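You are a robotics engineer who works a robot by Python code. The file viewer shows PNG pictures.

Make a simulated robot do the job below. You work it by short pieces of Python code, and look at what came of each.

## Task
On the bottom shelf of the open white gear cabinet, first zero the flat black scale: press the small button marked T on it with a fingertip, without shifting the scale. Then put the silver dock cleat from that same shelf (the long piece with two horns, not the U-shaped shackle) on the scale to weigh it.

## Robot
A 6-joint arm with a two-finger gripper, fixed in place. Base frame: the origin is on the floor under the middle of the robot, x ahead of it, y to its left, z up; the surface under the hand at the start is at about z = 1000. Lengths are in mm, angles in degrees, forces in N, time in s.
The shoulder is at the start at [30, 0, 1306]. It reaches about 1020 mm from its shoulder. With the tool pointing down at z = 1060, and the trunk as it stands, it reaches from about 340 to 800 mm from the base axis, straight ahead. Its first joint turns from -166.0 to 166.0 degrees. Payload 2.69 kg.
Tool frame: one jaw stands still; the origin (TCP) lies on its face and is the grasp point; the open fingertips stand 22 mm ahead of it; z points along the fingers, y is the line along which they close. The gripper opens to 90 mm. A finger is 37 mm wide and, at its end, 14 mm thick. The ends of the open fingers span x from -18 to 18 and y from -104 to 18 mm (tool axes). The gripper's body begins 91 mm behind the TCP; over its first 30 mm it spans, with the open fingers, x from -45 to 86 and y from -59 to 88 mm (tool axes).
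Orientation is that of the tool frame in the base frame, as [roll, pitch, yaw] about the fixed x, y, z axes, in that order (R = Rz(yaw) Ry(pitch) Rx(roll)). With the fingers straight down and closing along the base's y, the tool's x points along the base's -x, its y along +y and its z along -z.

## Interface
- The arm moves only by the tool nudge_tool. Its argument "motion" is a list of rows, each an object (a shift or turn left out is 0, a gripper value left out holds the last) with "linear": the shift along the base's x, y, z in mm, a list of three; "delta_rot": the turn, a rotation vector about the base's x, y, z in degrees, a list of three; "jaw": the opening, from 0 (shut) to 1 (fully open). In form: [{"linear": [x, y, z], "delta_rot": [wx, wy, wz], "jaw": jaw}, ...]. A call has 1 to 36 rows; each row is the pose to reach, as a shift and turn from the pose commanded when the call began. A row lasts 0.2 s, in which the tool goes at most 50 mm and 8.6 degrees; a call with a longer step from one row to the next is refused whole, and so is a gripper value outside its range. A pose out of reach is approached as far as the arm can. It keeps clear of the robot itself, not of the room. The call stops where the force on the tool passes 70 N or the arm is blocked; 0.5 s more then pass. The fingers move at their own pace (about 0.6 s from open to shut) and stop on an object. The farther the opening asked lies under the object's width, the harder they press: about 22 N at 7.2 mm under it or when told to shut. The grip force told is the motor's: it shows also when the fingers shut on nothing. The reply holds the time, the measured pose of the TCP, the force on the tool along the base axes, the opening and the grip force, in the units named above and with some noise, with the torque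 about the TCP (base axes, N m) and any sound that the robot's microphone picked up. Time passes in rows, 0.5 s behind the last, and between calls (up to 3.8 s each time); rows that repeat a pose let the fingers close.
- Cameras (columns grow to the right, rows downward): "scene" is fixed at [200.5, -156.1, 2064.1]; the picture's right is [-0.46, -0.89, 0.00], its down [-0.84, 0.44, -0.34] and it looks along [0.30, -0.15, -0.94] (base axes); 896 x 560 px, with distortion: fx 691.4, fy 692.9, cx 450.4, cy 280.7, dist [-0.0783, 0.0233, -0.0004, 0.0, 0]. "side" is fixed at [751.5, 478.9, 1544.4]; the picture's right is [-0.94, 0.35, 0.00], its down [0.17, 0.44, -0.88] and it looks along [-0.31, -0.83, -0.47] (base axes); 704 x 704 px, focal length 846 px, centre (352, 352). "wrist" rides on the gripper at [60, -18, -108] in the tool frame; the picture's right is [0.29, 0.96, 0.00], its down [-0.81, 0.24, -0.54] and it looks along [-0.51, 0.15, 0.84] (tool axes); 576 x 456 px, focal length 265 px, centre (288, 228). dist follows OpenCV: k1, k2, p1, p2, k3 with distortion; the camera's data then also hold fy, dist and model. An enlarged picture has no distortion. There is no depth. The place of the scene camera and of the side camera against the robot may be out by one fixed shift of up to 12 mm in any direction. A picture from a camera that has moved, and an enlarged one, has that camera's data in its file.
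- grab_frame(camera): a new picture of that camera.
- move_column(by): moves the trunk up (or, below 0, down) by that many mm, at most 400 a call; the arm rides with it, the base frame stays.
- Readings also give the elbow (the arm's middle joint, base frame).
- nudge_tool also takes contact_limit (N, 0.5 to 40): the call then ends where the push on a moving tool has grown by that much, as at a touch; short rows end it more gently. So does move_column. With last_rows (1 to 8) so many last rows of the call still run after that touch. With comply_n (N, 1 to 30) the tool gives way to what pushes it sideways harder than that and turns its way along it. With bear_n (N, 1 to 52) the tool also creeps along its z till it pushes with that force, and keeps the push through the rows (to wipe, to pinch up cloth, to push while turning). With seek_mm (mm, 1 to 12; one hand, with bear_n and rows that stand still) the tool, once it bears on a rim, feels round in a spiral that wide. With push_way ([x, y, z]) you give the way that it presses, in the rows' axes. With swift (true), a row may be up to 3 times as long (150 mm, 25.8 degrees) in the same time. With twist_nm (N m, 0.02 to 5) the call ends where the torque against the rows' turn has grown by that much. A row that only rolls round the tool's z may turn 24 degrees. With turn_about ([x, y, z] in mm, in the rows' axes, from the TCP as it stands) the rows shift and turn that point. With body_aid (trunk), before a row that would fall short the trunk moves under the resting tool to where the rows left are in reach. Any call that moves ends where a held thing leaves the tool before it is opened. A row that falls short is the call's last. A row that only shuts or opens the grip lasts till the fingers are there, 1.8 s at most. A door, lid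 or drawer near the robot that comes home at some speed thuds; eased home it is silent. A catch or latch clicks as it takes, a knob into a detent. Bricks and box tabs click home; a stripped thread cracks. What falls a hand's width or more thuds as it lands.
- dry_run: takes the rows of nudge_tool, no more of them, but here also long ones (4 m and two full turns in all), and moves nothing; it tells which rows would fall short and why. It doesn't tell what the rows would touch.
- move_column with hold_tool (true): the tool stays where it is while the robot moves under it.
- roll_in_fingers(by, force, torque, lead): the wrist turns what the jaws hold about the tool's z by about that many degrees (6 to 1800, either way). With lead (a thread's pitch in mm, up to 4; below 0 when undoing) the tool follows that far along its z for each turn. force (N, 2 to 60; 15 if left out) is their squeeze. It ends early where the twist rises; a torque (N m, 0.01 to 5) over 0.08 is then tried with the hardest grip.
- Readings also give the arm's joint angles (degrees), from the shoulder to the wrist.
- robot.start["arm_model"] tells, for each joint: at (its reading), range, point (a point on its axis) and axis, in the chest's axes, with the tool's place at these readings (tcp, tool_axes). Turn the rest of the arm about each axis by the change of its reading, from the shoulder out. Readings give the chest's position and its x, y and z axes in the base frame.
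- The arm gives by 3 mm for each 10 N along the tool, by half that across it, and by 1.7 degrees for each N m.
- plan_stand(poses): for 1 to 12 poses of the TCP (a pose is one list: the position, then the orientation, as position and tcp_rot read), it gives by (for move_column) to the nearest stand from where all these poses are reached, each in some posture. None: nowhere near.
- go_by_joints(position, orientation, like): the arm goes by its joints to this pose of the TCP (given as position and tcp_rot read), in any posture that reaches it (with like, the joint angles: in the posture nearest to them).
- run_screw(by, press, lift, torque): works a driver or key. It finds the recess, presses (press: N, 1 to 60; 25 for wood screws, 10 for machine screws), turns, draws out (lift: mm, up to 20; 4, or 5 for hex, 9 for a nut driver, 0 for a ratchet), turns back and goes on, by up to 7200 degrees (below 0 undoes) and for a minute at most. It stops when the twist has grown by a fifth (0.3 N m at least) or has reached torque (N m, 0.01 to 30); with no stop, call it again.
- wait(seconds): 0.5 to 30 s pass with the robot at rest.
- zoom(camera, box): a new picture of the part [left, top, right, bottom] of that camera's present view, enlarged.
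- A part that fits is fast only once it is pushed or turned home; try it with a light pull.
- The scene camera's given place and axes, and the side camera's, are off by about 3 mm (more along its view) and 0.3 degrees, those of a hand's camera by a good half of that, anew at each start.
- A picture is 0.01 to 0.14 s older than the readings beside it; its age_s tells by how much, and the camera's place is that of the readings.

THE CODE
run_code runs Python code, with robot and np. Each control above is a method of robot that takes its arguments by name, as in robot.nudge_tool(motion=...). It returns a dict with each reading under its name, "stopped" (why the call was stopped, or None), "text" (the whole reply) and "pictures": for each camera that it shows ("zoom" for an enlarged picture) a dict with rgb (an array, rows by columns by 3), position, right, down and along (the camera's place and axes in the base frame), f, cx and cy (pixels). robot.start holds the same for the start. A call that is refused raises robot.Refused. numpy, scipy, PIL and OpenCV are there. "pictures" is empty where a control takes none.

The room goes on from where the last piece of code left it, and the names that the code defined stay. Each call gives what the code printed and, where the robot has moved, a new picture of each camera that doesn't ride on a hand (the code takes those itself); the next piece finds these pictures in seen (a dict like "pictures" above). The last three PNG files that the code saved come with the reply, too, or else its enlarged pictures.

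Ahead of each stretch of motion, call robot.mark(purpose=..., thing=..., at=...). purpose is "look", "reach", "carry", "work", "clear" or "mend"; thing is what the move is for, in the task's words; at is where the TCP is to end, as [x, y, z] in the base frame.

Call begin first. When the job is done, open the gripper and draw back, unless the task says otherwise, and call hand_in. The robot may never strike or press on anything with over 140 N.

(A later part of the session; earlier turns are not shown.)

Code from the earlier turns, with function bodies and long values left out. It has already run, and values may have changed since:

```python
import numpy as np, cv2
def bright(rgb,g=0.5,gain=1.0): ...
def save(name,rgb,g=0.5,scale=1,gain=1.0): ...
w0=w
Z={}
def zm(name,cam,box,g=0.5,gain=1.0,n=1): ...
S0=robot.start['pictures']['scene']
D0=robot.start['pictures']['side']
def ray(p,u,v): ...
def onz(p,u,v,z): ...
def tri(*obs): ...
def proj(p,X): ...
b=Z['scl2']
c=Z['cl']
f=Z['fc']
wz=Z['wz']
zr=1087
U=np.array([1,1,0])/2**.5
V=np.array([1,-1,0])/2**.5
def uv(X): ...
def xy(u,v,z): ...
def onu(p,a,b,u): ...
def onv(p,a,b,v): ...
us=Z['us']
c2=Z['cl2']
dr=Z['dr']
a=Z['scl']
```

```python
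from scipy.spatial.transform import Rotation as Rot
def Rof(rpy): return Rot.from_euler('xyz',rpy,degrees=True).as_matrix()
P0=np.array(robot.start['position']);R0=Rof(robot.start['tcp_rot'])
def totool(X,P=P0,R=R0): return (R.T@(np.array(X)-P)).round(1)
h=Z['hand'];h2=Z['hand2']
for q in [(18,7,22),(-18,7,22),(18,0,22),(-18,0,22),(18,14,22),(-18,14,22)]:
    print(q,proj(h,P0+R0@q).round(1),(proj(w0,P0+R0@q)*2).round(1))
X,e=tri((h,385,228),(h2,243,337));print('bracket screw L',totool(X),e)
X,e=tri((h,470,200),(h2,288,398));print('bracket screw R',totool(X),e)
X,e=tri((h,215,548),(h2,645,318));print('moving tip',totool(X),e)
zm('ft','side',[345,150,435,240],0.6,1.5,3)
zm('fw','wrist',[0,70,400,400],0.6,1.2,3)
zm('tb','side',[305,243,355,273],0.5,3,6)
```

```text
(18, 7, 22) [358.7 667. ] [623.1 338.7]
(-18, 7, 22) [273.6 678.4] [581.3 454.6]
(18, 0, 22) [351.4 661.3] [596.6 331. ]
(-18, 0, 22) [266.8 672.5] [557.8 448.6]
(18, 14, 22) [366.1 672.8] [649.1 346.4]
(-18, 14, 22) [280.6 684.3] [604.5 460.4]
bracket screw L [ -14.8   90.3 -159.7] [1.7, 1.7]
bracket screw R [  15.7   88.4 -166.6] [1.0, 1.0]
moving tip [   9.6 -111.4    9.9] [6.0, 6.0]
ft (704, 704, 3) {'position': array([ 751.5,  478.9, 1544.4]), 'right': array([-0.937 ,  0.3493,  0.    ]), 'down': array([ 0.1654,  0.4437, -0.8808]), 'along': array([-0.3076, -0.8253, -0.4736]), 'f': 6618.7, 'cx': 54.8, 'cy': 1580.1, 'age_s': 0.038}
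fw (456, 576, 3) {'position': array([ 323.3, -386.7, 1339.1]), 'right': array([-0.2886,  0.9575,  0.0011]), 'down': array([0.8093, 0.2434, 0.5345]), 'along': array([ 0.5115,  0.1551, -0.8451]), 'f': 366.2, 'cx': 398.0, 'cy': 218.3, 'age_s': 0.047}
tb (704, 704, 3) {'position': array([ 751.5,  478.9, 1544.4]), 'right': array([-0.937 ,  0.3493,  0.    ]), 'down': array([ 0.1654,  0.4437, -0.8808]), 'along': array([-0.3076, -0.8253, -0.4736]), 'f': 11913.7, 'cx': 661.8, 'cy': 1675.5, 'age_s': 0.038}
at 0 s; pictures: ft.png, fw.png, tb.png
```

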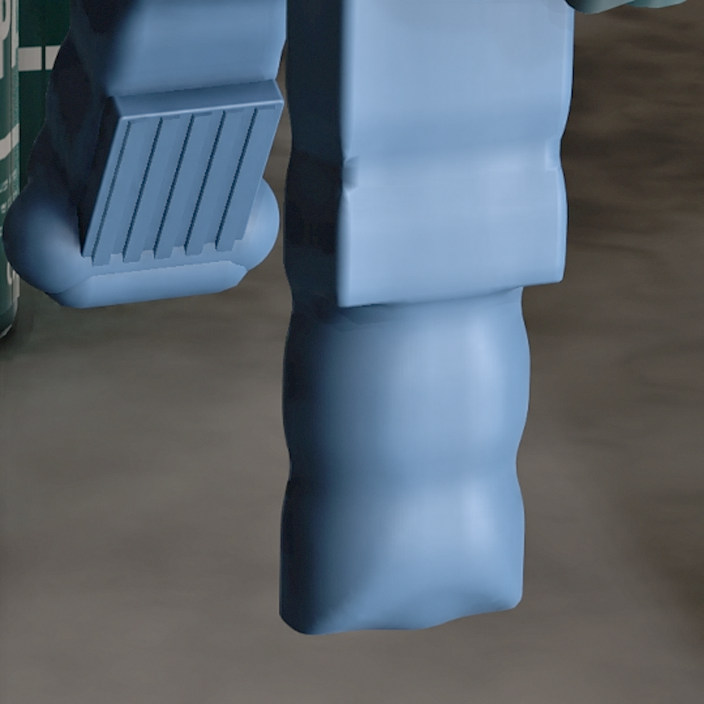

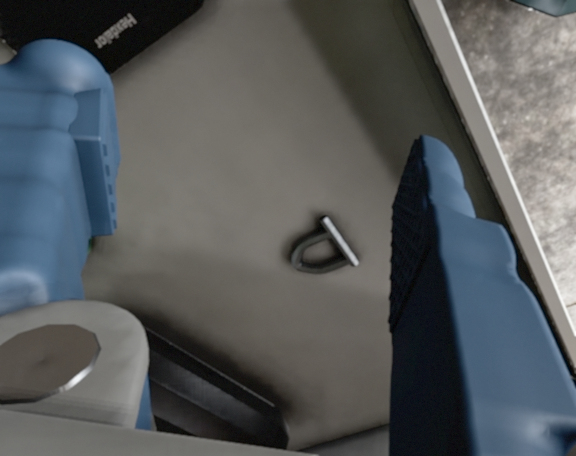

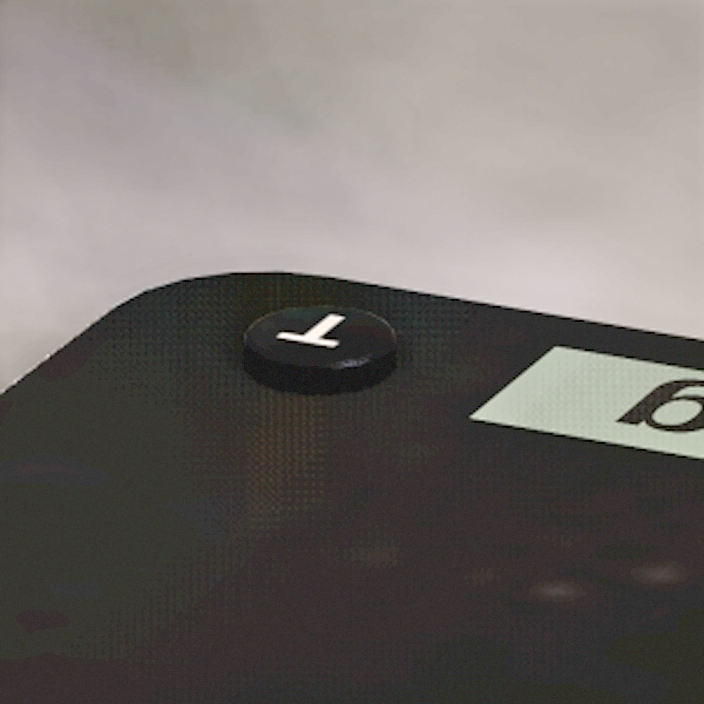

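```python
from scipy.optimize import least_squares
AM=robot.start['arm_model'];q0=np.array(AM['at'])
CH=np.array(robot.start['chest position']);CA=np.array(robot.start['chest axes']).T
pts=np.array(AM['point']);axs=np.array(AM['axis'])
def fk(q):
    R=np.eye(3);t=np.zeros(3);out=[]
    for i in range(7):
        out.append(CH+CA@(R@pts[i]+t))
        if i==2: continue
        Ri=Rot.from_rotvec(axs[i]/np.linalg.norm(axs[i])*np.radians(q[i]-q0[i])).as_matrix()
        t=R@(pts[i]-Ri@pts[i])+t;R=R@Ri
    return CH+CA@(R@np.array(AM['tcp'])+t),CA@R@np.array(AM['tool_axes']).T,out
idx=[0,1,3,4,5,6]
def ik(P,R,qi):
    def res(x):
        q=np.zeros(7);q[idx]=x;p,r,_=fk(q)
        return np.r_[p-P,Rot.from_matrix(r@R.T).as_rotvec()*300]
    s=least_squares(res,np.array(qi)[idx]);q=np.zeros(7);q[idx]=s.x
    return q,np.linalg.norm(s.fun)
BOX={'rail':([-1200,487,960],[510,500,1091]),'stile':([432,487,960],[515,500,2000]),'wall':([497,487,960],[520,1100,2000]),
     'door':([-1100,497,1070],[-298,522,2000]),'upper':([-1200,570,1498],[500,1100,1519]),'back things':([-800,890,1000],[330,1100,1130])}
def dbox(X,b):
    p=np.array([X@U,X@V,X[2]]);lo,hi=np.array(b[0]),np.array(b[1])
    d=np.maximum(np.maximum(lo-p,p-hi),0);n=np.linalg.norm(d)
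    return n if n>0 else -min((p-lo).min(),(hi-p).min())
def grid(lo,hi,n=4): return [np.array(p) for p in np.stack(np.meshgrid(*[np.linspace(a,b,n) for a,b in zip(lo,hi)]),-1).reshape(-1,3)]
def handpts(op=90):
    return grid([-18,0,-90],[18,18,22],3)+grid([-18,18,-90],[18,32,-25],2)+grid([-22,-op-20,-60],[22,-op,22],3)+grid([-45,-59,-121],[86,88,-91],7)+grid([-45,50,-175],[45,115,-100],5)+grid([40,-45,-150],[95,10,-100],3)
def clear(P,R,q,op=90):
    p,r,o=fk(q);out={}
    items=[('hand',P+R@h,0) for h in handpts(op)]
    items+=[('flange',P+R@np.array([0,0,-z]),42) for z in (130,160,190)]
    ax=np.cross(o[5]-o[4],r[:,2]);ax/=np.linalg.norm(ax)
    items+=[('wrist',o[5]+ax*s,45) for s in (-25,0,25)]
    items+=[('fore',o[4]+(o[5]-o[4])*s,52) for s in np.linspace(0,0.85,12)]+[('elbow',o[3],80)]
    for n,X,rad in items:
        for bn,b in BOX.items():
            d=dbox(X,b)-rad
            if d<out.get(bn,(1e9,))[0]: out[bn]=(round(d),n)
    return out
def pose(yaw,lean,leandir):
    # yaw: direction of tool x with fingers down; the hand's top leans towards leandir
    R=Rot.from_euler('z',yaw-180,degrees=True).as_matrix()@np.diag([-1.,1,-1])
    a=np.radians(leandir);ax=np.array([-np.sin(a),np.cos(a),0])
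    return Rot.from_rotvec(ax*np.radians(lean)).as_matrix()@R
def bez(C,s):
    C=[np.array(c,float) for c in C]
    while len(C)>1: C=[a*(1-s)+b*s for a,b in zip(C[:-1],C[1:])]
    return C[0]
def slerp(Ra,Rb,s): return Rot.from_rotvec(Rot.from_matrix(Rb@Ra.T).as_rotvec()*s).as_matrix()@Ra
def ease(n): 
    t=np.arange(1,n+1)/n; return 0.5*t+0.5*(3*t*t-2*t**3) if False else (1-np.cos(np.pi*t))/2*0.8+0.2*t
def rows(path,Pc,Rc,jaws=None):
    out=[]
    for i,(P,R) in enumerate(path):
        r={'linear':(P-Pc).round(2).tolist(),'delta_rot':np.degrees(Rot.from_matrix(R@Rc.T).as_rotvec()).round(3).tolist()}
        if jaws is not None and jaws[i] is not None: r['jaw']=float(jaws[i])
        out.append(r)
    return out
def check(path,q,op=90,Pp=None,Rp=None):
    for P,R in path:
        q,e=ik(P,R,q);c=clear(P,R,q,op)
        st='' if Pp is None else (round(np.linalg.norm(P-Pp)),round(np.degrees(Rot.from_matrix(R@Rp.T).magnitude()),1))
        print(uv(P),st,q.round(0),round(e,1),{k:v for k,v in c.items() if v[0]<70});Pp,Rp=P,R
    return q
print(fk(q0)[0],clear(P0,R0,q0))
tb=Z['tb']
Tb,e=tri((Z['scl'],640,227),(tb,320,336));print(Tb,e)
Rp=pose(180,15,113.6);tip=np.array([12,6,22.])
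Ph=Tb+[0,0,16]-Rp@tip
print(Ph,uv(Ph))
path=[(bez([P0,P0+xy(-60,15,-70),Ph+xy(40,-40,70),Ph],s),slerp(R0,Rp,s)) for s in ease(16)]
qh=check(path,q0,90,P0,R0)
print(robot.dry_run(motion=rows(path,P0,R0))['text'])
print('bottle',uv(onz(D0,325,195,1000)),'fender',[uv(onz(D0,*q,1000)).tolist() for q in [(298,205),(225,250)]])
```

```text
[ 380.52491 -366.99764 1233.45103] {'rail': (120, 'hand'), 'stile': (309, 'hand'), 'wall': (374, 'hand'), 'door': (205, 'hand'), 'upper': (4, 'wrist'), 'back things': (277, 'hand')}
[ 330.9 -757.6 1019.8] [2.5, 2.5]
[ 340.47986465 -758.06052906 1059.71681639] [-295.3  776.8 1059.7]
[   5.7  532.2 1228.3] (6, np.float64(0.3)) [ 47.  22.   0. 106.  -0.  52. -47.] 0.0 {'upper': (5, 'wrist')}
[  -1.7  535.2 1221.2] (11, np.float64(0.5)) [ 47.  23.   0. 106.  -0.  50. -47.] 0.0 {'upper': (9, 'wrist')}
[ -13.8  541.3 1211.6] (17, np.float64(0.7)) [ 49.  24.   0. 106.  -1.  49. -48.] 0.0 {'upper': (14, 'wrist')}
[ -31.2  551.8 1200.2] (23, np.float64(0.9)) [ 50.  26.   0. 105.  -1.  47. -50.] 0.0 {'upper': (14, 'fore')}
[ -54.5  567.8 1187.5] (31, np.float64(1.1)) [ 53.  29.   0. 103.  -1.  45. -52.] 0.0 {'upper': (13, 'fore')}
[ -83.1  589.3 1174. ] (38, np.float64(1.2)) [ 55.  32.   0.  99.  -1.  44. -54.] 0.0 {'upper': (12, 'fore')}
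[-115.7  615.5 1160.1] (44, np.float64(1.3)) [ 58.  37.   0.  94.  -1.  44. -57.] 0.0 {'upper': (10, 'fore')}
[-150.4  644.6 1146.1] (47, np.float64(1.4)) [ 60.  41.   0.  87.  -1.  44. -59.] 0.0 {'upper': (9, 'fore')}
[-184.5  674.3 1132.1] (47, np.float64(1.4)) [ 62.  47.   0.  79.  -1.  45. -62.] 0.0 {'upper': (9, 'fore')}
[-215.7  702.2 1118.2] (44, np.float64(1.3)) [ 64.  52.   0.  71.  -1.  47. -64.] 0.0 {'upper': (15, 'fore')}
[-242.2  726.4 1104.8] (38, np.float64(1.2)) [ 65.  57.   0.  63.  -0.  48. -65.] 0.0 {'upper': (24, 'fore'), 'back things': (68, 'hand')}
[-262.8  745.6 1092. ] (31, np.float64(1.1)) [ 66.  62.   0.  56.  -0.  50. -66.] 0.0 {'door': (63, 'fore'), 'upper': (37, 'fore'), 'back things': (49, 'hand')}
[-277.6  759.6 1080.6] (23, np.float64(0.9)) [ 67.  66.   0.  50.   0.  51. -67.] 0.0 {'door': (56, 'fore'), 'upper': (51, 'fore'), 'back things': (35, 'hand')}
[-287.2  768.8 1071. ] (16, np.float64(0.7)) [ 68.  69.   0.  45.   0.  52. -68.] 0.0 {'door': (52, 'fore'), 'upper': (62, 'fore'), 'back things': (26, 'hand')}
[-292.7  774.2 1063.9] (10, np.float64(0.5)) [ 68.  70.   0.  43.   0.  52. -68.] 0.0 {'door': (49, 'fore'), 'back things': (21, 'hand')}
[-295.3  776.8 1059.7] (6, np.float64(0.3)) [ 68.  71.   0.  41.   0.  52. -68.] 0.0 {'door': (48, 'fore'), 'back things': (18, 'hand')}
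every row is in reach
bottle [-653.   950.3 1000. ] fender [[-572.4, 971.1, 1000.0], [-301.4, 972.6, 1000.0]]
at 0 s; pictures: scene, side
```

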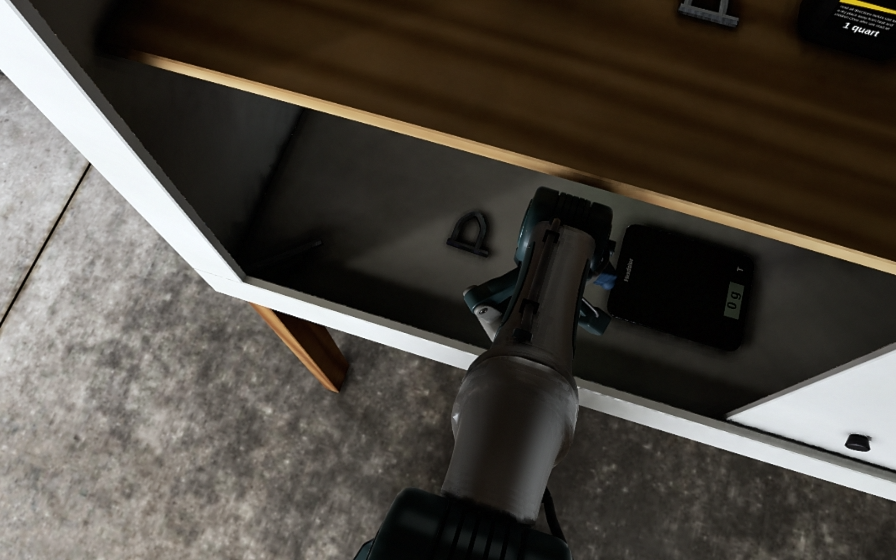

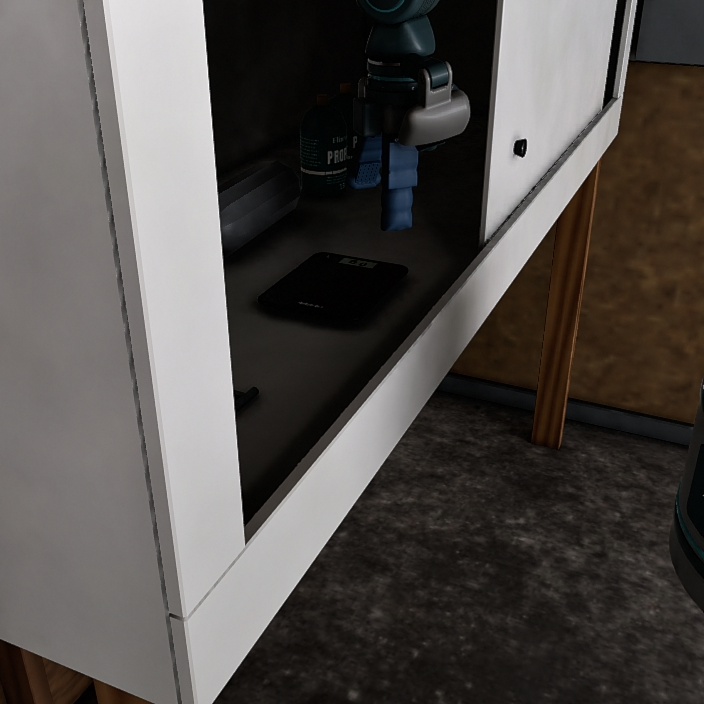

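```python
for q in [(0,-90,22),(0,-104,22),(0,-97,10),(18,-90,10),(-18,-90,10),(18,-90,0),(-18,-90,0)]:
    print(q,proj(h,P0+R0@q).round(1),(proj(w0,P0+R0@q)*2).round(1),proj(h2,P0+R0@q).round(1))
ss=ease(18)
path=[(bez([P0,P0+xy(-25,0,-125),Ph+xy(110,-110,35),Ph],s),slerp(R0,Rp,min(1,1-(1-s)**1.8))) for s in ss]
qh=check(path,q0,65,P0,R0)
print(robot.dry_run(motion=rows(path,P0,R0))['text'])
```

```text
(0, -90, 22) [225.3 598.1] [218.2 296.5] [589.6 316.6]
(0, -104, 22) [213.3 588.2] [155.4 279.5] [615.1 303.6]
(0, -97, 10) [219.4 565.7] [153.3 302.7] [607.5 301.3]
(18, -90, 10) [265.3 565.8] [179.5 228.2] [615.1 340.7]
(-18, -90, 10) [185.3 575.2] [194.1 383.1] [574.2 275.6]
(18, -90, 0) [265.6 542.6] [146.1 237.4] [619.6 333.5]
(-18, -90, 0) [185.3 551.9] [166.9 401.9] [578.2 267.9]
[   8.1  531.2 1226.2] (7, np.float64(0.5)) [ 46.  22.   0. 106.  -0.  51. -46.] 0.0 {'upper': (7, 'wrist')}
[   5.2  532.  1215.8] (11, np.float64(0.8)) [ 47.  23.   0. 107.  -1.  49. -46.] 0.0 {'upper': (16, 'wrist')}
[-1.0000e-01  5.3410e+02  1.2024e+03] (15, np.float64(1.0)) [ 47.  24.   0. 108.  -1.  46. -46.] 0.0 {'upper': (28, 'fore')}
[  -8.5  538.4 1186.8] (18, np.float64(1.3)) [ 48.  25.   0. 109.  -2.  43. -47.] 0.0 {'upper': (34, 'fore')}
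[ -20.8  545.9 1170.3] (22, np.float64(1.4)) [ 49.  27.   0. 109.  -2.  39. -47.] 0.0 {'rail': (60, 'hand'), 'upper': (42, 'fore')}
[ -37.5  557.  1153.9] (26, np.float64(1.5)) [ 51.  29.   0. 109.  -3.  36. -48.] 0.0 {'rail': (51, 'hand'), 'upper': (48, 'fore')}
[ -58.4  572.  1138.4] (30, np.float64(1.5)) [ 52.  32.   0. 107.  -3.  34. -50.] 0.0 {'rail': (54, 'hand'), 'upper': (51, 'fore')}
[ -83.2  590.8 1124.5] (34, np.float64(1.4)) [ 55.  35.   0. 104.  -4.  32. -52.] 0.0 {'rail': (69, 'hand'), 'upper': (50, 'fore')}
[-111.   612.7 1112.4] (37, np.float64(1.3)) [ 57.  38.   0. 100.  -3.  31. -54.] 0.0 {'upper': (47, 'fore')}
[-140.4  636.7 1102. ] (39, np.float64(1.2)) [ 59.  42.   0.  94.  -3.  32. -57.] 0.0 {'upper': (42, 'fore')}
[-170.   661.7 1093.1] (40, np.float64(1.0)) [ 61.  46.   0.  88.  -2.  33. -60.] 0.0 {'rail': (69, 'hand'), 'upper': (39, 'fore')}
[-198.4  686.4 1085.5] (38, np.float64(0.8)) [ 63.  50.   0.  81.  -1.  35. -62.] 0.0 {'upper': (37, 'fore')}
[-224.3  709.5 1079. ] (35, np.float64(0.6)) [ 65.  54.   0.  74.  -1.  38. -64.] 0.0 {'upper': (38, 'fore')}
[-246.8  730.2 1073.3] (31, np.float64(0.4)) [ 66.  59.   0.  66.  -0.  41. -66.] 0.0 {'upper': (43, 'fore')}
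[-265.4  747.6 1068.4] (26, np.float64(0.2)) [ 67.  63.   0.  58.   0.  44. -67.] 0.0 {'door': (61, 'fore'), 'upper': (50, 'fore'), 'back things': (64, 'hand')}
[-279.6  761.3 1064.5] (20, np.float64(0.1)) [ 67.  66.   0.  51.   0.  47. -67.] 0.0 {'door': (55, 'fore'), 'upper': (59, 'fore'), 'back things': (50, 'hand')}
[-289.6  771.1 1061.5] (14, np.float64(0.0)) [ 68.  69.   0.  45.   0.  50. -68.] 0.0 {'door': (50, 'fore'), 'upper': (69, 'fore'), 'back things': (41, 'hand')}
[-295.3  776.8 1059.7] (8, np.float64(0.0)) [ 68.  71.   0.  41.   0.  52. -68.] 0.0 {'door': (48, 'fore'), 'back things': (35, 'hand')}
every row is in reach
at 0 s; pictures: scene, side
```

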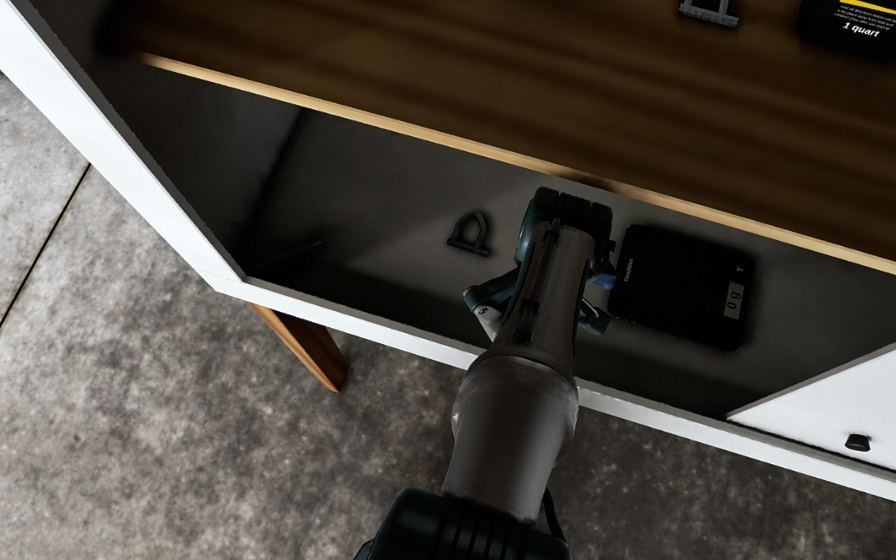

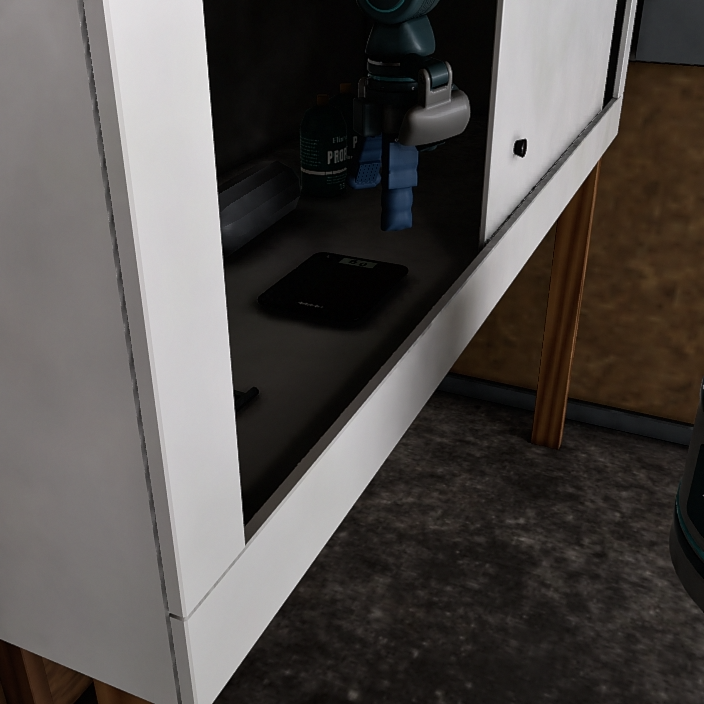

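```python
robot.mark(purpose='reach',thing='T button of the scale',at=Ph.round(0).tolist())
jw=[1-0.25*s for s in ss]
r=robot.nudge_tool(motion=rows(path,P0,R0,jw));print(r['text'])
Pc,Rc=Ph.copy(),Rp.copy()
def st(r): return np.array(r['position']),Rof(r['tcp_rot'])
P,R=st(r);print('tip',P+R@tip,'T',Tb)
w1=robot.grab_frame(camera='wrist')['pictures']['wrist'];save('w1.png',w1['rgb'],0.5,2)
zm('s1','side',[290,205,370,285],0.5,2,3)
print(proj(Z['s1'],P+R@tip),proj(Z['s1'],Tb),proj(w1,P+R@tip)*2,proj(w1,Tb)*2)
```

```text
t: 4.9
position: [339.8, -756.7, 1059.9]
tcp_rot: [-166.6, 6.0, -179.4]
wrist_force: [1.0, 0.5, 0.0]
ft_torque: [-0.02, 0.03, -0.02]
gripper_width: 68.3
grasp_force: 0.2
joint angles: [67.9, 69.6, 0.0, 44.5, 0.8, 51.0, -68.3]
elbow: [178.9, -362.8, 1408.7]
joints allow a turn about the tool's z of: [240.0, -100.0]
trunk travel left (down, up): [-375.0, 165.0]
chest position: [3.3, -6.8, 1306.4]
chest axes: [[1.0, 0.0, -0.0019], [0.0, 1.0, 0.0038], [0.0019, -0.0038, 1.0]]
tip [ 330.24089711 -756.06186448 1035.97895623] T [ 330.9 -757.6 1019.8]
s1 (704, 704, 3) {'position': array([ 751.5,  478.9, 1544.4]), 'right': array([-0.937 ,  0.3493,  0.    ]), 'down': array([ 0.1654,  0.4437, -0.8808]), 'along': array([-0.3076, -0.8253, -0.4736]), 'f': 7446.1, 'cx': 545.6, 'cy': 1293.6, 'age_s': 0.041}
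[349.19739386 383.66130821] [344.27379231 462.17245846] [604.44208564 357.32413417] [610.59822015 334.71326209]
at 5 s; pictures: scene, side, w1.png, s1.png
```

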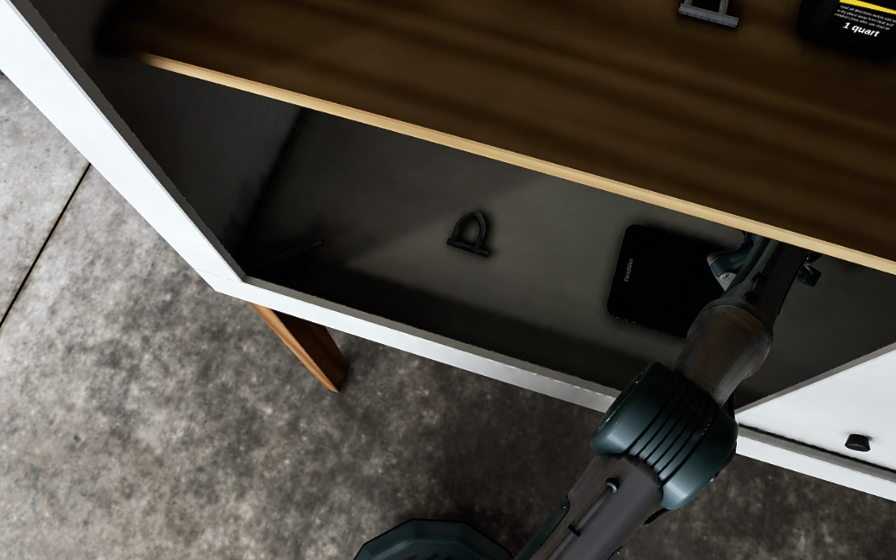

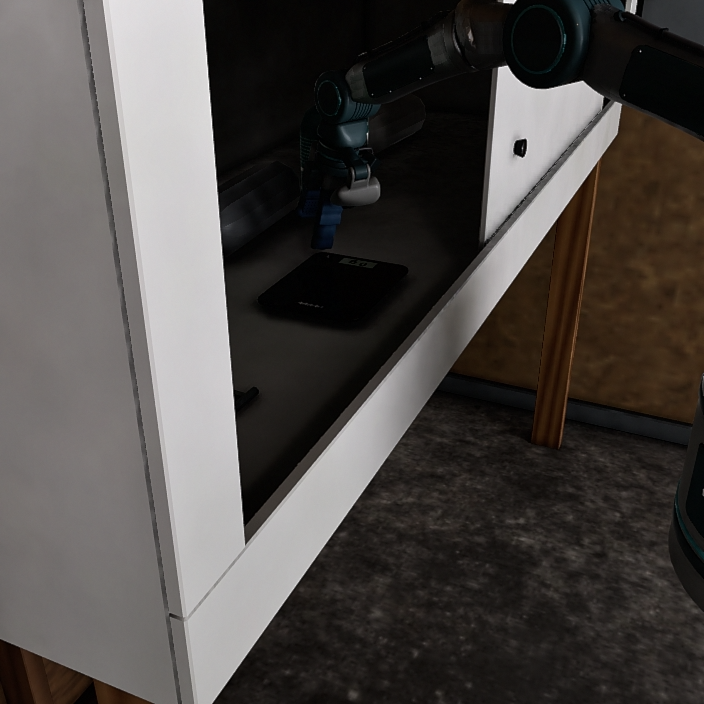

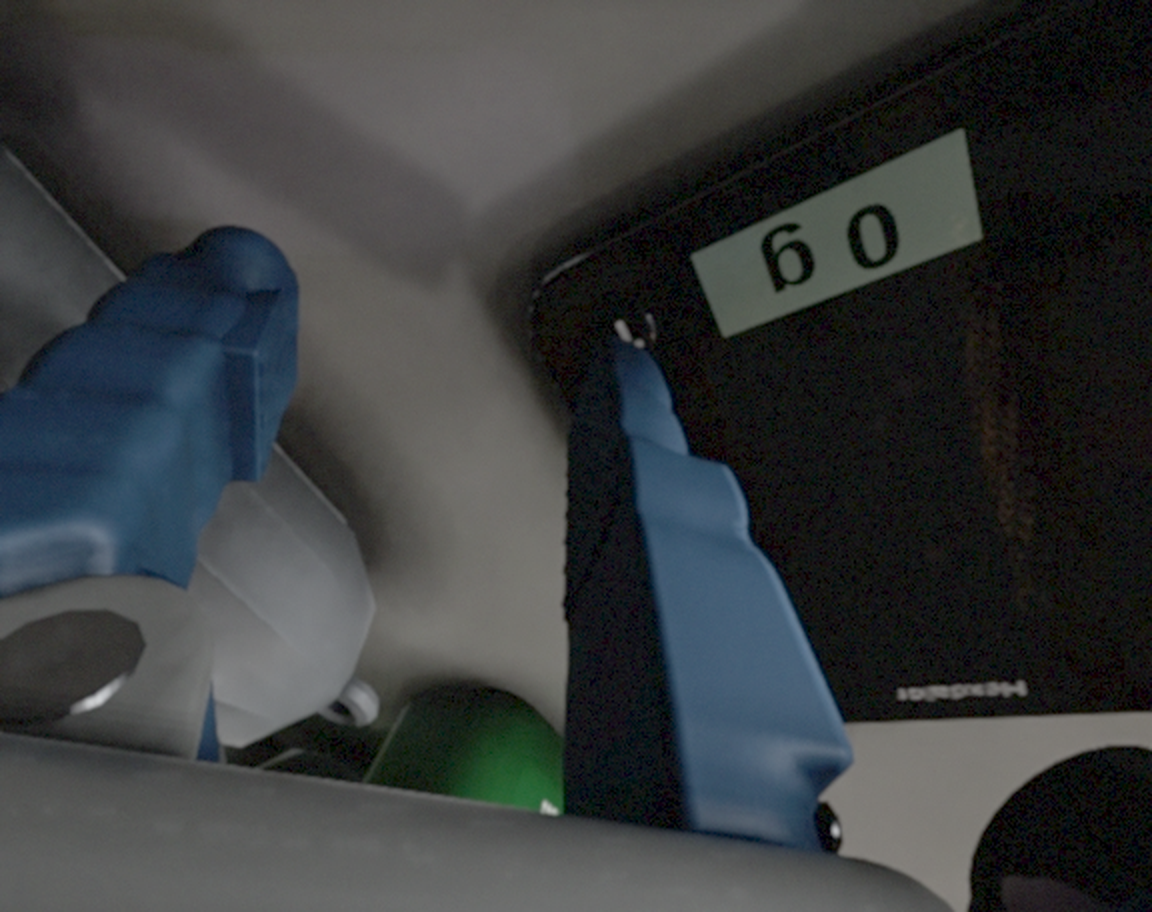

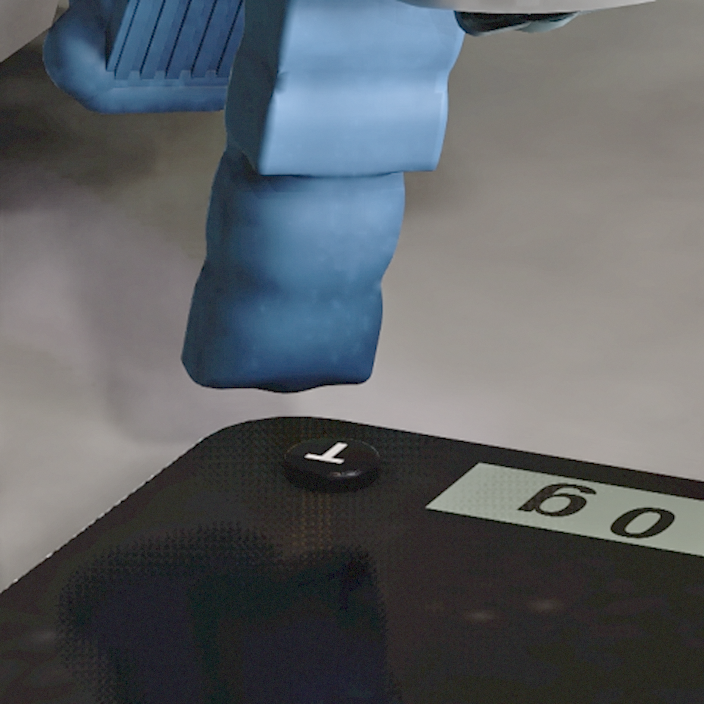

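```python
a=Z['scl'];b=Z['scl2'];s1=Z['s1']
for oa,ob,ow in [((605,270),(365,264),(725,338)),((656,283),(388,244),(691,256)),((635,402),(519,266),(964,128)),((583,387),(498,288),(983,239))]:
    print(tri((a,*oa),(b,*ob))[0],tri((a,*oa),(b,*ob),(w1,ow[0]/2,ow[1]/2)),tri((b,*ob),(w1,ow[0]/2,ow[1]/2)),onz(w1,ow[0]/2,ow[1]/2,1018).round(1))
zm('wt','wrist',[275,135,355,198],0.5,3,6)
print(onz(w1,628/2,332/2,1020.5), tri((w1,628/2,332/2),(s1,332,455)))
```

```text
[ 321.3 -731.8 1018.3] (array([ 321.1, -729.4, 1019.7]), [2.3, 3.6, 1.8]) (array([ 322.4, -729. , 1019.8]), [2.6, 2.6]) [ 320.5 -727.8 1018. ]
[ 305.1 -748.7 1018.6] (array([ 304.7, -746.4, 1019.9]), [2.0, 3.6, 2.0]) (array([ 305.8, -746.1, 1020. ]), [2.7, 2.7]) [ 303.8 -745.  1018. ]
[ 262.5 -706.4 1018.8] (array([ 262.4, -704.7, 1020.2]), [2.3, 3.1, 1.0]) (array([ 263.7, -704.8, 1020.8]), [2.0, 2.0]) [ 261.7 -703.2 1018. ]
[ 278.9 -689.7 1018. ] (array([ 279. , -687.8, 1019.6]), [2.0, 2.7, 1.0]) (array([ 280. , -687.7, 1019.9]), [1.8, 1.8]) [ 278.5 -686.2 1018. ]
wt (456, 576, 3) {'position': array([ 268.5, -748. , 1161.9]), 'right': array([-0.2735,  0.9282, -0.2523]), 'down': array([0.7501, 0.37  , 0.548 ]), 'along': array([ 0.602 , -0.0394, -0.7975]), 'f': 1908.0, 'cx': 93.6, 'cy': 670.8, 'age_s': 0.05}
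[ 327.95874342 -753.19165358 1020.5       ] (array([ 331.1, -754.7, 1020.9]), [3.4, 3.4])
at 5 s; pictures: wt.png
```

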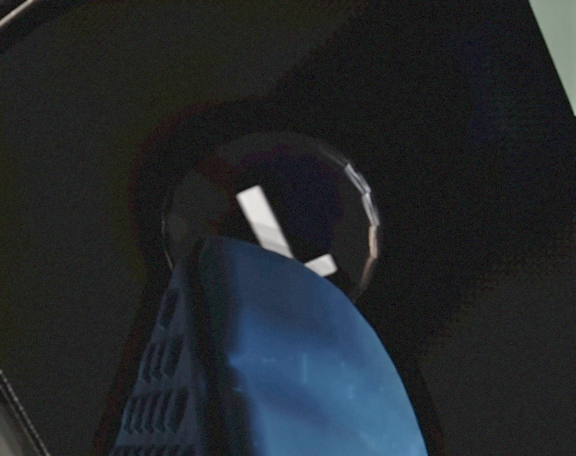

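```python
dx,dy=-3.2,3.0
m=[{'linear':[dx*.5,dy*.5,-4]},{'linear':[dx,dy,-8]},{'linear':[dx,dy,-11]},{'linear':[dx,dy,-13]}]
m+=[{'linear':[dx,dy,-z]} for z in range(14,24)]
m+=[{'linear':[dx,dy,-23]},{'linear':[dx,dy,-15]},{'linear':[dx,dy,-3]}]
robot.mark(purpose='work',thing='T button of the scale',at=(Pc+[dx,dy,-17]).round(0).tolist())
r=robot.nudge_tool(motion=m,contact_limit=5,last_rows=3);print(r['text'])
P,R=st(r);print('tip',P+R@tip)
w2=robot.grab_frame(camera='wrist')['pictures']['wrist'];save('w2.png',w2['rgb'],0.5,2)
zm('scl2b','side',[245,220,425,350],0.5,1.5,3)
```

```text
t: 9.0
position: [336.2, -754.8, 1064.0]
tcp_rot: [-166.6, 6.0, -179.4]
wrist_force: [0.1, 0.1, 1.4]
ft_torque: [0.02, -0.01, 0.0]
gripper_width: 68.3
grasp_force: 0.0
joint angles: [68.1, 68.5, 0.0, 46.5, 0.9, 50.0, -68.5]
elbow: [174.8, -363.6, 1417.3]
joints allow a turn about the tool's z of: [240.0, -100.0]
a touch in row 13; it went on from row 15
trunk travel left (down, up): [-375.0, 165.0]
chest position: [3.2, -6.6, 1306.4]
chest axes: [[1.0, 0.0, -0.0018], [0.0, 1.0, 0.0036], [0.0018, -0.0036, 1.0]]
heard: click
tip [ 326.64089711 -754.16186448 1040.07895623]
scl2b (704, 704, 3) {'position': array([ 751.5,  478.9, 1544.4]), 'right': array([-0.937 ,  0.3493,  0.    ]), 'down': array([ 0.1654,  0.4437, -0.8808]), 'along': array([-0.3076, -0.8253, -0.4736]), 'f': 3309.4, 'cx': 418.5, 'cy': 614.0, 'age_s': 0.025}
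at 9 s; pictures: scene, side, w2.png, scl2b.png
```

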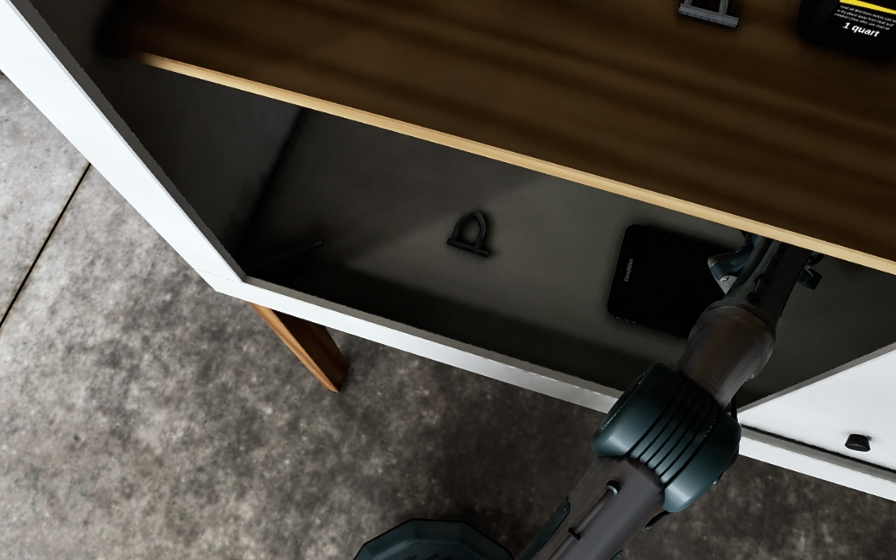

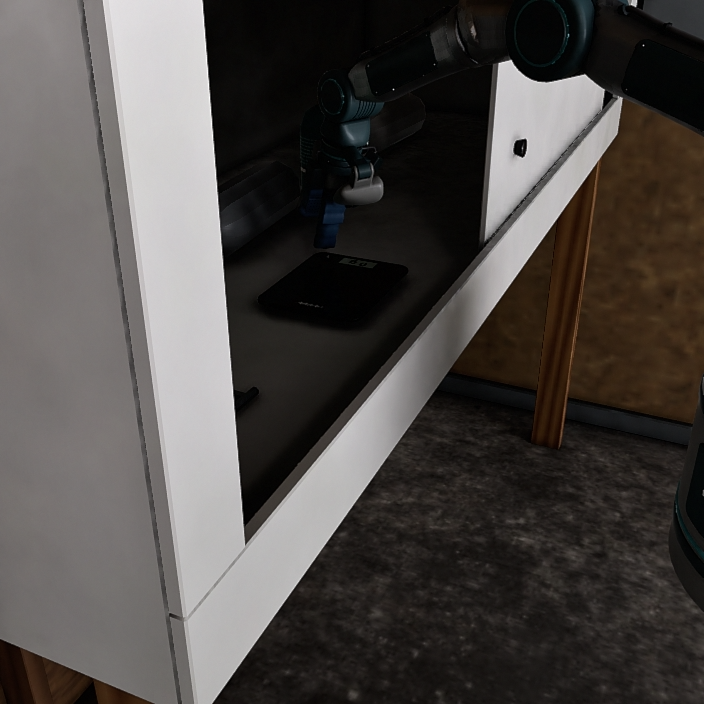

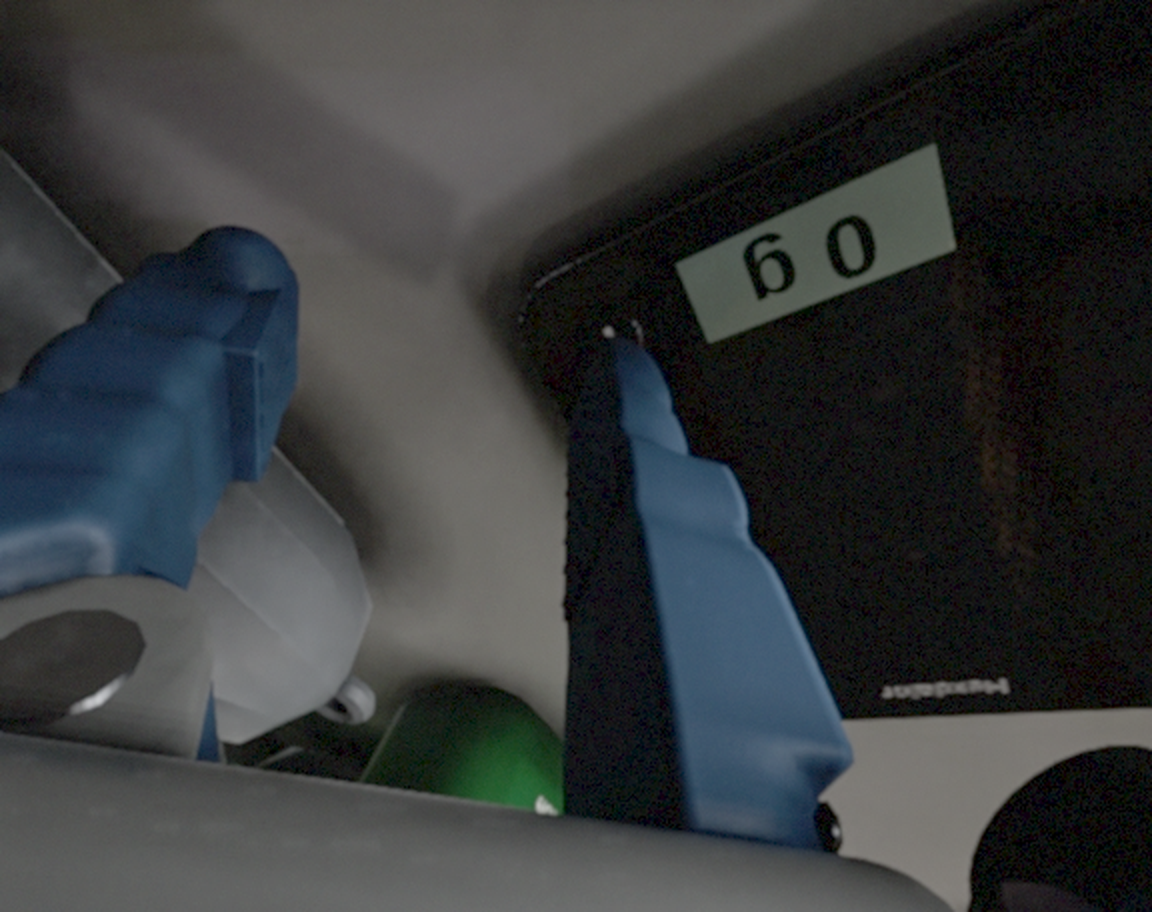

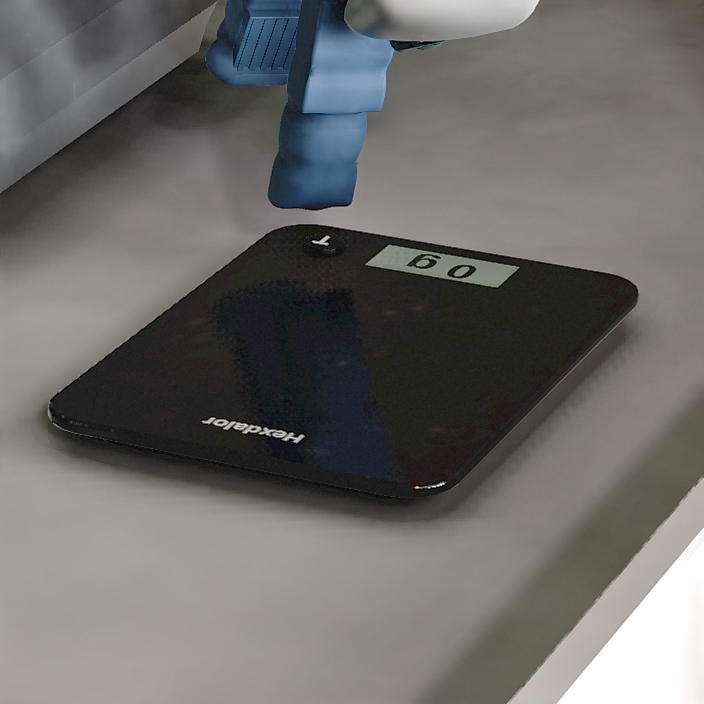

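```python
Pc,Rc=P.copy(),Rp.copy();qc=np.array(r['joint angles'])
tipc=onz(c2,779,150,1034);m1=onz(c2,520,252,1033);m2=onz(c2,230,365,1033);m3=onz(c2,90,410,1034)
print(tipc,m1,m2,m3,np.degrees(np.arctan2(*(m3-tipc)[[1,0]])))
Cc=xy(417,554,1033)+[0,2,0];print(Cc)
for lean in (15,20,25,30):
  for off in (0,12):
    Rg=pose(265,lean,265)
    Pg=Cc+np.array([-.087,-1,0])*off+Rg@np.array([0,12,-8])
    q,e=ik(Pg,Rg,[10,60,0,70,0,50,-100]);print(lean,off,uv(Pg),q.round(0),round(e,1),clear(Pg,Rg,q,45))
```

```text
[ 681.27145297 -172.05680656 1034.        ] [ 685.09726754 -122.12295592 1033.        ] [ 689.02775475  -66.99398453 1033.        ] [ 692.14191187  -41.43698348 1034.        ] 85.24268633884743
[ 686.60068453  -94.87362902 1033.        ]
15 0 [ 409.1  544.7 1040.7] [  14.   56.    0.   77.   19.   51. -112.] 0.0 {'rail': (13, 'hand'), 'stile': (23, 'hand'), 'wall': (25, 'hand'), 'door': (453, 'elbow'), 'upper': (90, 'fore'), 'back things': (229, 'hand')}
15 12 [ 399.9  552.5 1040.7] [  15.   56.    0.   77.   19.   51. -113.] 0.0 {'rail': (21, 'hand'), 'stile': (35, 'hand'), 'wall': (35, 'hand'), 'door': (446, 'elbow'), 'upper': (86, 'fore'), 'back things': (220, 'hand')}
20 0 [ 408.6  545.2 1040.5] [  16.   57.    0.   76.   25.   53. -117.] 0.0 {'rail': (15, 'hand'), 'stile': (23, 'hand'), 'wall': (25, 'hand'), 'door': (443, 'elbow'), 'upper': (86, 'fore'), 'back things': (221, 'hand')}
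20 12 [ 399.4  552.9 1040.5] [  17.   57.    0.   76.   25.   54. -117.] 0.0 {'rail': (23, 'hand'), 'stile': (35, 'hand'), 'wall': (34, 'hand'), 'door': (436, 'elbow'), 'upper': (83, 'fore'), 'back things': (213, 'hand')}
25 0 [ 408.1  545.6 1040.3] [  17.   58.    0.   75.   30.   56. -121.] 0.0 {'rail': (15, 'hand'), 'stile': (22, 'hand'), 'wall': (25, 'hand'), 'door': (433, 'elbow'), 'upper': (84, 'fore'), 'back things': (214, 'hand')}
25 12 [ 398.9  553.3 1040.3] [  18.   59.    0.   74.   29.   57. -122.] 0.0 {'rail': (23, 'hand'), 'stile': (34, 'hand'), 'wall': (34, 'hand'), 'door': (427, 'elbow'), 'upper': (81, 'fore'), 'back things': (206, 'hand')}
30 0 [ 407.6  546.  1039.9] [  19.   60.    0.   74.   34.   59. -125.] 0.0 {'rail': (15, 'hand'), 'stile': (22, 'hand'), 'wall': (25, 'hand'), 'door': (424, 'elbow'), 'upper': (83, 'fore'), 'back things': (208, 'hand')}
30 12 [ 398.4  553.7 1039.9] [  20.   60.    0.   73.   34.   60. -126.] 0.0 {'rail': (23, 'hand'), 'stile': (34, 'hand'), 'wall': (34, 'hand'), 'door': (417, 'elbow'), 'upper': (80, 'fore'), 'back things': (201, 'hand')}
at 9 s; pictures: none, as the robot has not moved
```

```python
Rg=pose(265,20,265)
Pg=Cc+np.array([-.087,-1,0])*8+Rg@np.array([0,13,-8])
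Ppre=Pg+Rg@np.array([0,0,-62]);print(Ppre,uv(Ppre))
ss=ease(26)
path=[(bez([Pc,Pc+xy(90,-70,45),Ppre+xy(-200,45,5),Ppre],s),slerp(Rc,Rg,s)) for s in ss]
qq=check(path,qc,55,Pc,Rc)
print(robot.dry_run(motion=rows(path,Pc,Rc))['text'])
```

```text
[ 670.86752208 -125.59091011 1098.77848346] [ 385.6  563.2 1098.8]
[-293.   769.2 1065.4] (4, np.float64(0.9)) [ 68.  69.   0.  45.   1.  51. -69.] 0.0 {'door': (46, 'fore'), 'upper': (67, 'fore'), 'back things': (49, 'hand')}
[-288.1  765.7 1067.5] (6, np.float64(1.5)) [ 68.  68.   0.  47.   2.  50. -71.] 0.0 {'door': (47, 'fore'), 'upper': (63, 'fore'), 'back things': (51, 'hand')}
[-280.6  761.  1070.3] (9, np.float64(2.0)) [ 68.  67.   0.  50.   2.  50. -73.] 0.0 {'door': (49, 'fore'), 'upper': (58, 'fore'), 'back things': (55, 'hand')}
[-270.2  755.  1073.5] (12, np.float64(2.5)) [ 67.  65.   0.  53.   3.  49. -76.] 0.0 {'door': (52, 'fore'), 'upper': (53, 'fore'), 'back things': (60, 'hand')}
[-256.3  747.8 1077. ] (16, np.float64(2.9)) [ 67.  63.   0.  56.   5.  48. -79.] 0.0 {'door': (57, 'fore'), 'upper': (46, 'fore'), 'back things': (66, 'hand')}
[-238.4  739.4 1080.7] (20, np.float64(3.3)) [ 66.  61.   0.  60.   6.  48. -82.] 0.0 {'door': (64, 'fore'), 'upper': (41, 'fore')}
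[-216.2  729.8 1084.4] (24, np.float64(3.7)) [ 65.  58.   0.  64.   7.  47. -86.] 0.0 {'upper': (35, 'fore')}
[-189.4  719.3 1088. ] (29, np.float64(4.1)) [ 64.  56.   0.  69.   9.  46. -89.] 0.0 {'upper': (30, 'fore')}
[-158.1  708.  1091.3] (33, np.float64(4.4)) [ 62.  53.   0.  73.  10.  46. -93.] 0.0 {'upper': (27, 'fore')}
[-122.5  695.9 1094.2] (38, np.float64(4.6)) [ 60.  51.   0.  77.  11.  45. -96.] 0.0 {'upper': (23, 'fore')}
[ -83.2  683.4 1096.7] (41, np.float64(4.8)) [ 57.  49.   0.  81.  13.  45. -99.] 0.0 {'upper': (22, 'fore')}
[ -40.9  670.7 1098.7] (44, np.float64(4.9)) [  54.   47.    0.   84.   14.   44. -101.] 0.0 {'upper': (21, 'fore')}
[   3.5  657.9 1100.1] (46, np.float64(5.0)) [  51.   46.    0.   87.   15.   44. -104.] 0.0 {'upper': (21, 'fore')}
[  49.   645.4 1101.2] (47, np.float64(5.0)) [  47.   45.    0.   89.   16.   45. -105.] 0.0 {'upper': (22, 'fore')}
[  94.3  633.4 1101.7] (47, np.float64(4.9)) [  43.   44.    0.   90.   18.   45. -107.] 0.0 {'upper': (24, 'fore')}
[ 138.5  622.  1102. ] (46, np.float64(4.8)) [  39.   44.    0.   90.   19.   46. -108.] 0.0 {'upper': (26, 'fore')}
[ 180.6  611.4 1101.9] (43, np.float64(4.6)) [  35.   45.    0.   90.   20.   47. -110.] 0.0 {'upper': (29, 'fore')}
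[ 219.8  601.8 1101.7] (40, np.float64(4.4)) [  32.   45.    0.   89.   20.   49. -111.] 0.0 {'upper': (32, 'fore')}
[ 255.3  593.3 1101.3] (37, np.float64(4.1)) [  29.   46.    0.   87.   21.   50. -112.] 0.0 {'rail': (68, 'hand'), 'upper': (35, 'fore')}
[ 286.7  585.9 1100.8] (32, np.float64(3.7)) [  26.   47.    0.   85.   22.   52. -113.] 0.0 {'rail': (59, 'hand'), 'upper': (38, 'fore')}
[ 313.8  579.6 1100.4] (28, np.float64(3.3)) [  24.   48.    0.   83.   22.   53. -113.] 0.0 {'rail': (52, 'hand'), 'upper': (41, 'fore')}
[ 336.5  574.3 1099.9] (23, np.float64(2.9)) [  22.   50.    0.   81.   22.   55. -114.] 0.0 {'rail': (46, 'hand'), 'upper': (44, 'fore')}
[ 354.8  570.1 1099.5] (19, np.float64(2.5)) [  21.   51.    0.   79.   23.   56. -115.] 0.0 {'rail': (41, 'hand'), 'upper': (46, 'fore')}
[ 369.   566.9 1099.2] (15, np.float64(2.0)) [  19.   51.    0.   77.   23.   57. -115.] 0.0 {'rail': (38, 'hand'), 'stile': (67, 'hand'), 'wall': (60, 'hand'), 'upper': (48, 'fore')}
[ 379.1  564.6 1098.9] (10, np.float64(1.5)) [  19.   52.    0.   76.   23.   58. -116.] 0.0 {'rail': (35, 'hand'), 'stile': (57, 'hand'), 'wall': (49, 'hand'), 'upper': (49, 'fore')}
[ 385.6  563.2 1098.8] (7, np.float64(0.9)) [  18.   53.    0.   75.   23.   59. -116.] 0.0 {'rail': (34, 'hand'), 'stile': (52, 'hand'), 'wall': (42, 'hand'), 'upper': (50, 'fore')}
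every row is in reach
at 9 s; pictures: scene, side
```

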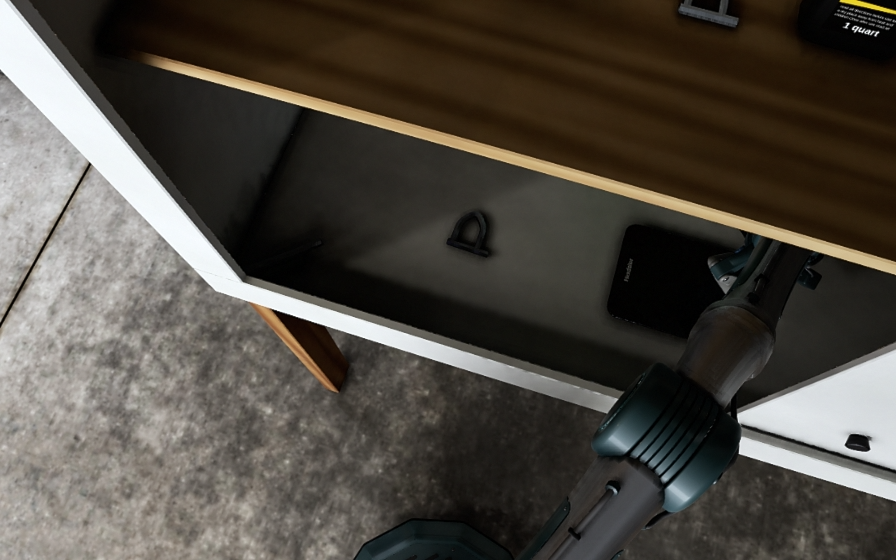

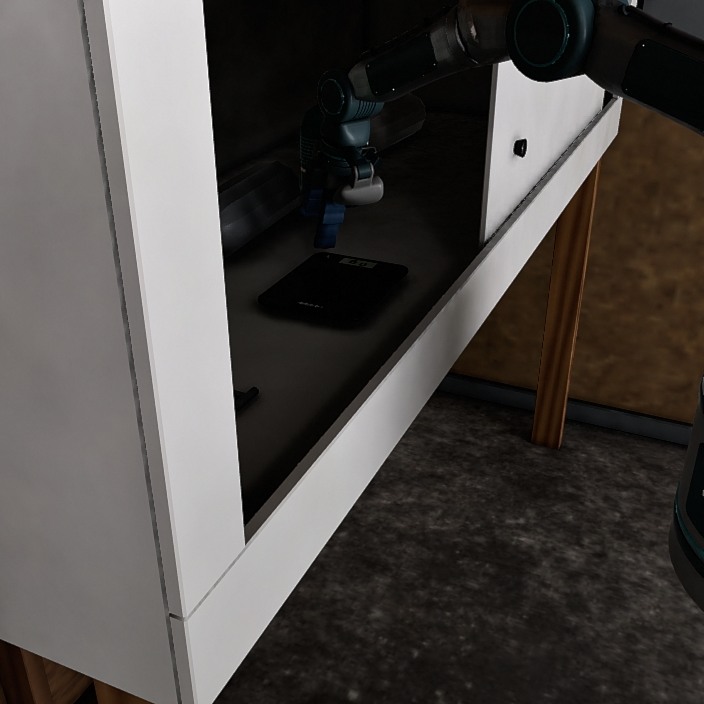

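```python
path=[(bez([Pc,Pc+xy(85,-105,22),Ppre+xy(-210,25,-18),Ppre],s),slerp(Rc,Rg,s)) for s in ss]
def mins(path,q,op):
    out={}
    for P,R in path:
        q,e=ik(P,R,q)
        for k,v in clear(P,R,q,op).items():
            if v[0]<out.get(k,(1e9,))[0]: out[k]=v
    return out
mn=mins(path,qc,55);print(mn)
steps=np.linalg.norm(np.diff([Pc]+[p for p,_ in path],axis=0),axis=1);print(steps.max())
if min(v[0] for v in mn.values())>=30 and steps.max()<50:
    robot.mark(purpose='reach',thing='silver dock cleat',at=Ppre.round(0).tolist())
    r=robot.nudge_tool(motion=rows(path,Pc,Rc,[0.75-0.25*s for s in ss]));print(r['text'])
    Pc,Rc=Ppre.copy(),Rg.copy();qc=np.array(r['joint angles'])
    w3=robot.grab_frame(camera='wrist')['pictures']['wrist'];save('w3.png',w3['rgb'],0.5,2)
    zm('sc3','scene',[200,150,440,330],0.5,2,3)
```

```text
{'rail': (34, 'hand'), 'stile': (52, 'hand'), 'wall': (42, 'hand'), 'door': (46, 'fore'), 'upper': (35, 'fore'), 'back things': (50, 'hand')}
46.77619292785316
t: 14.7
position: [671.1, -124.3, 1096.3]
tcp_rot: [179.9, 20.3, -95.3]
wrist_force: [0.6, 0.1, -0.3]
ft_torque: [0.02, 0.0, -0.04]
gripper_width: 45.6
grasp_force: 0.1
joint angles: [18.1, 51.9, 0.0, 76.7, 23.4, 58.1, -116.6]
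elbow: [357.4, -106.9, 1528.2]
joints allow a turn about the tool's z of: [280.0, -50.0]
trunk travel left (down, up): [-375.0, 165.0]
chest position: [4.4, -2.0, 1305.9]
chest axes: [[1.0, 0.0, -0.0038], [0.0, 1.0, 0.0011], [0.0038, -0.0011, 1.0]]
sc3 (563, 896, 3) {'position': array([ 200.5, -156.1, 2064.1]), 'right': array([-0.462 , -0.8869,  0.    ]), 'down': array([-0.8356,  0.4353, -0.3352]), 'along': array([ 0.2973, -0.1549, -0.9421]), 'f': 2141.7, 'cx': 856.8, 'cy': 408.9, 'age_s': 0.034}
at 15 s; pictures: scene, side, w3.png, sc3.png
```

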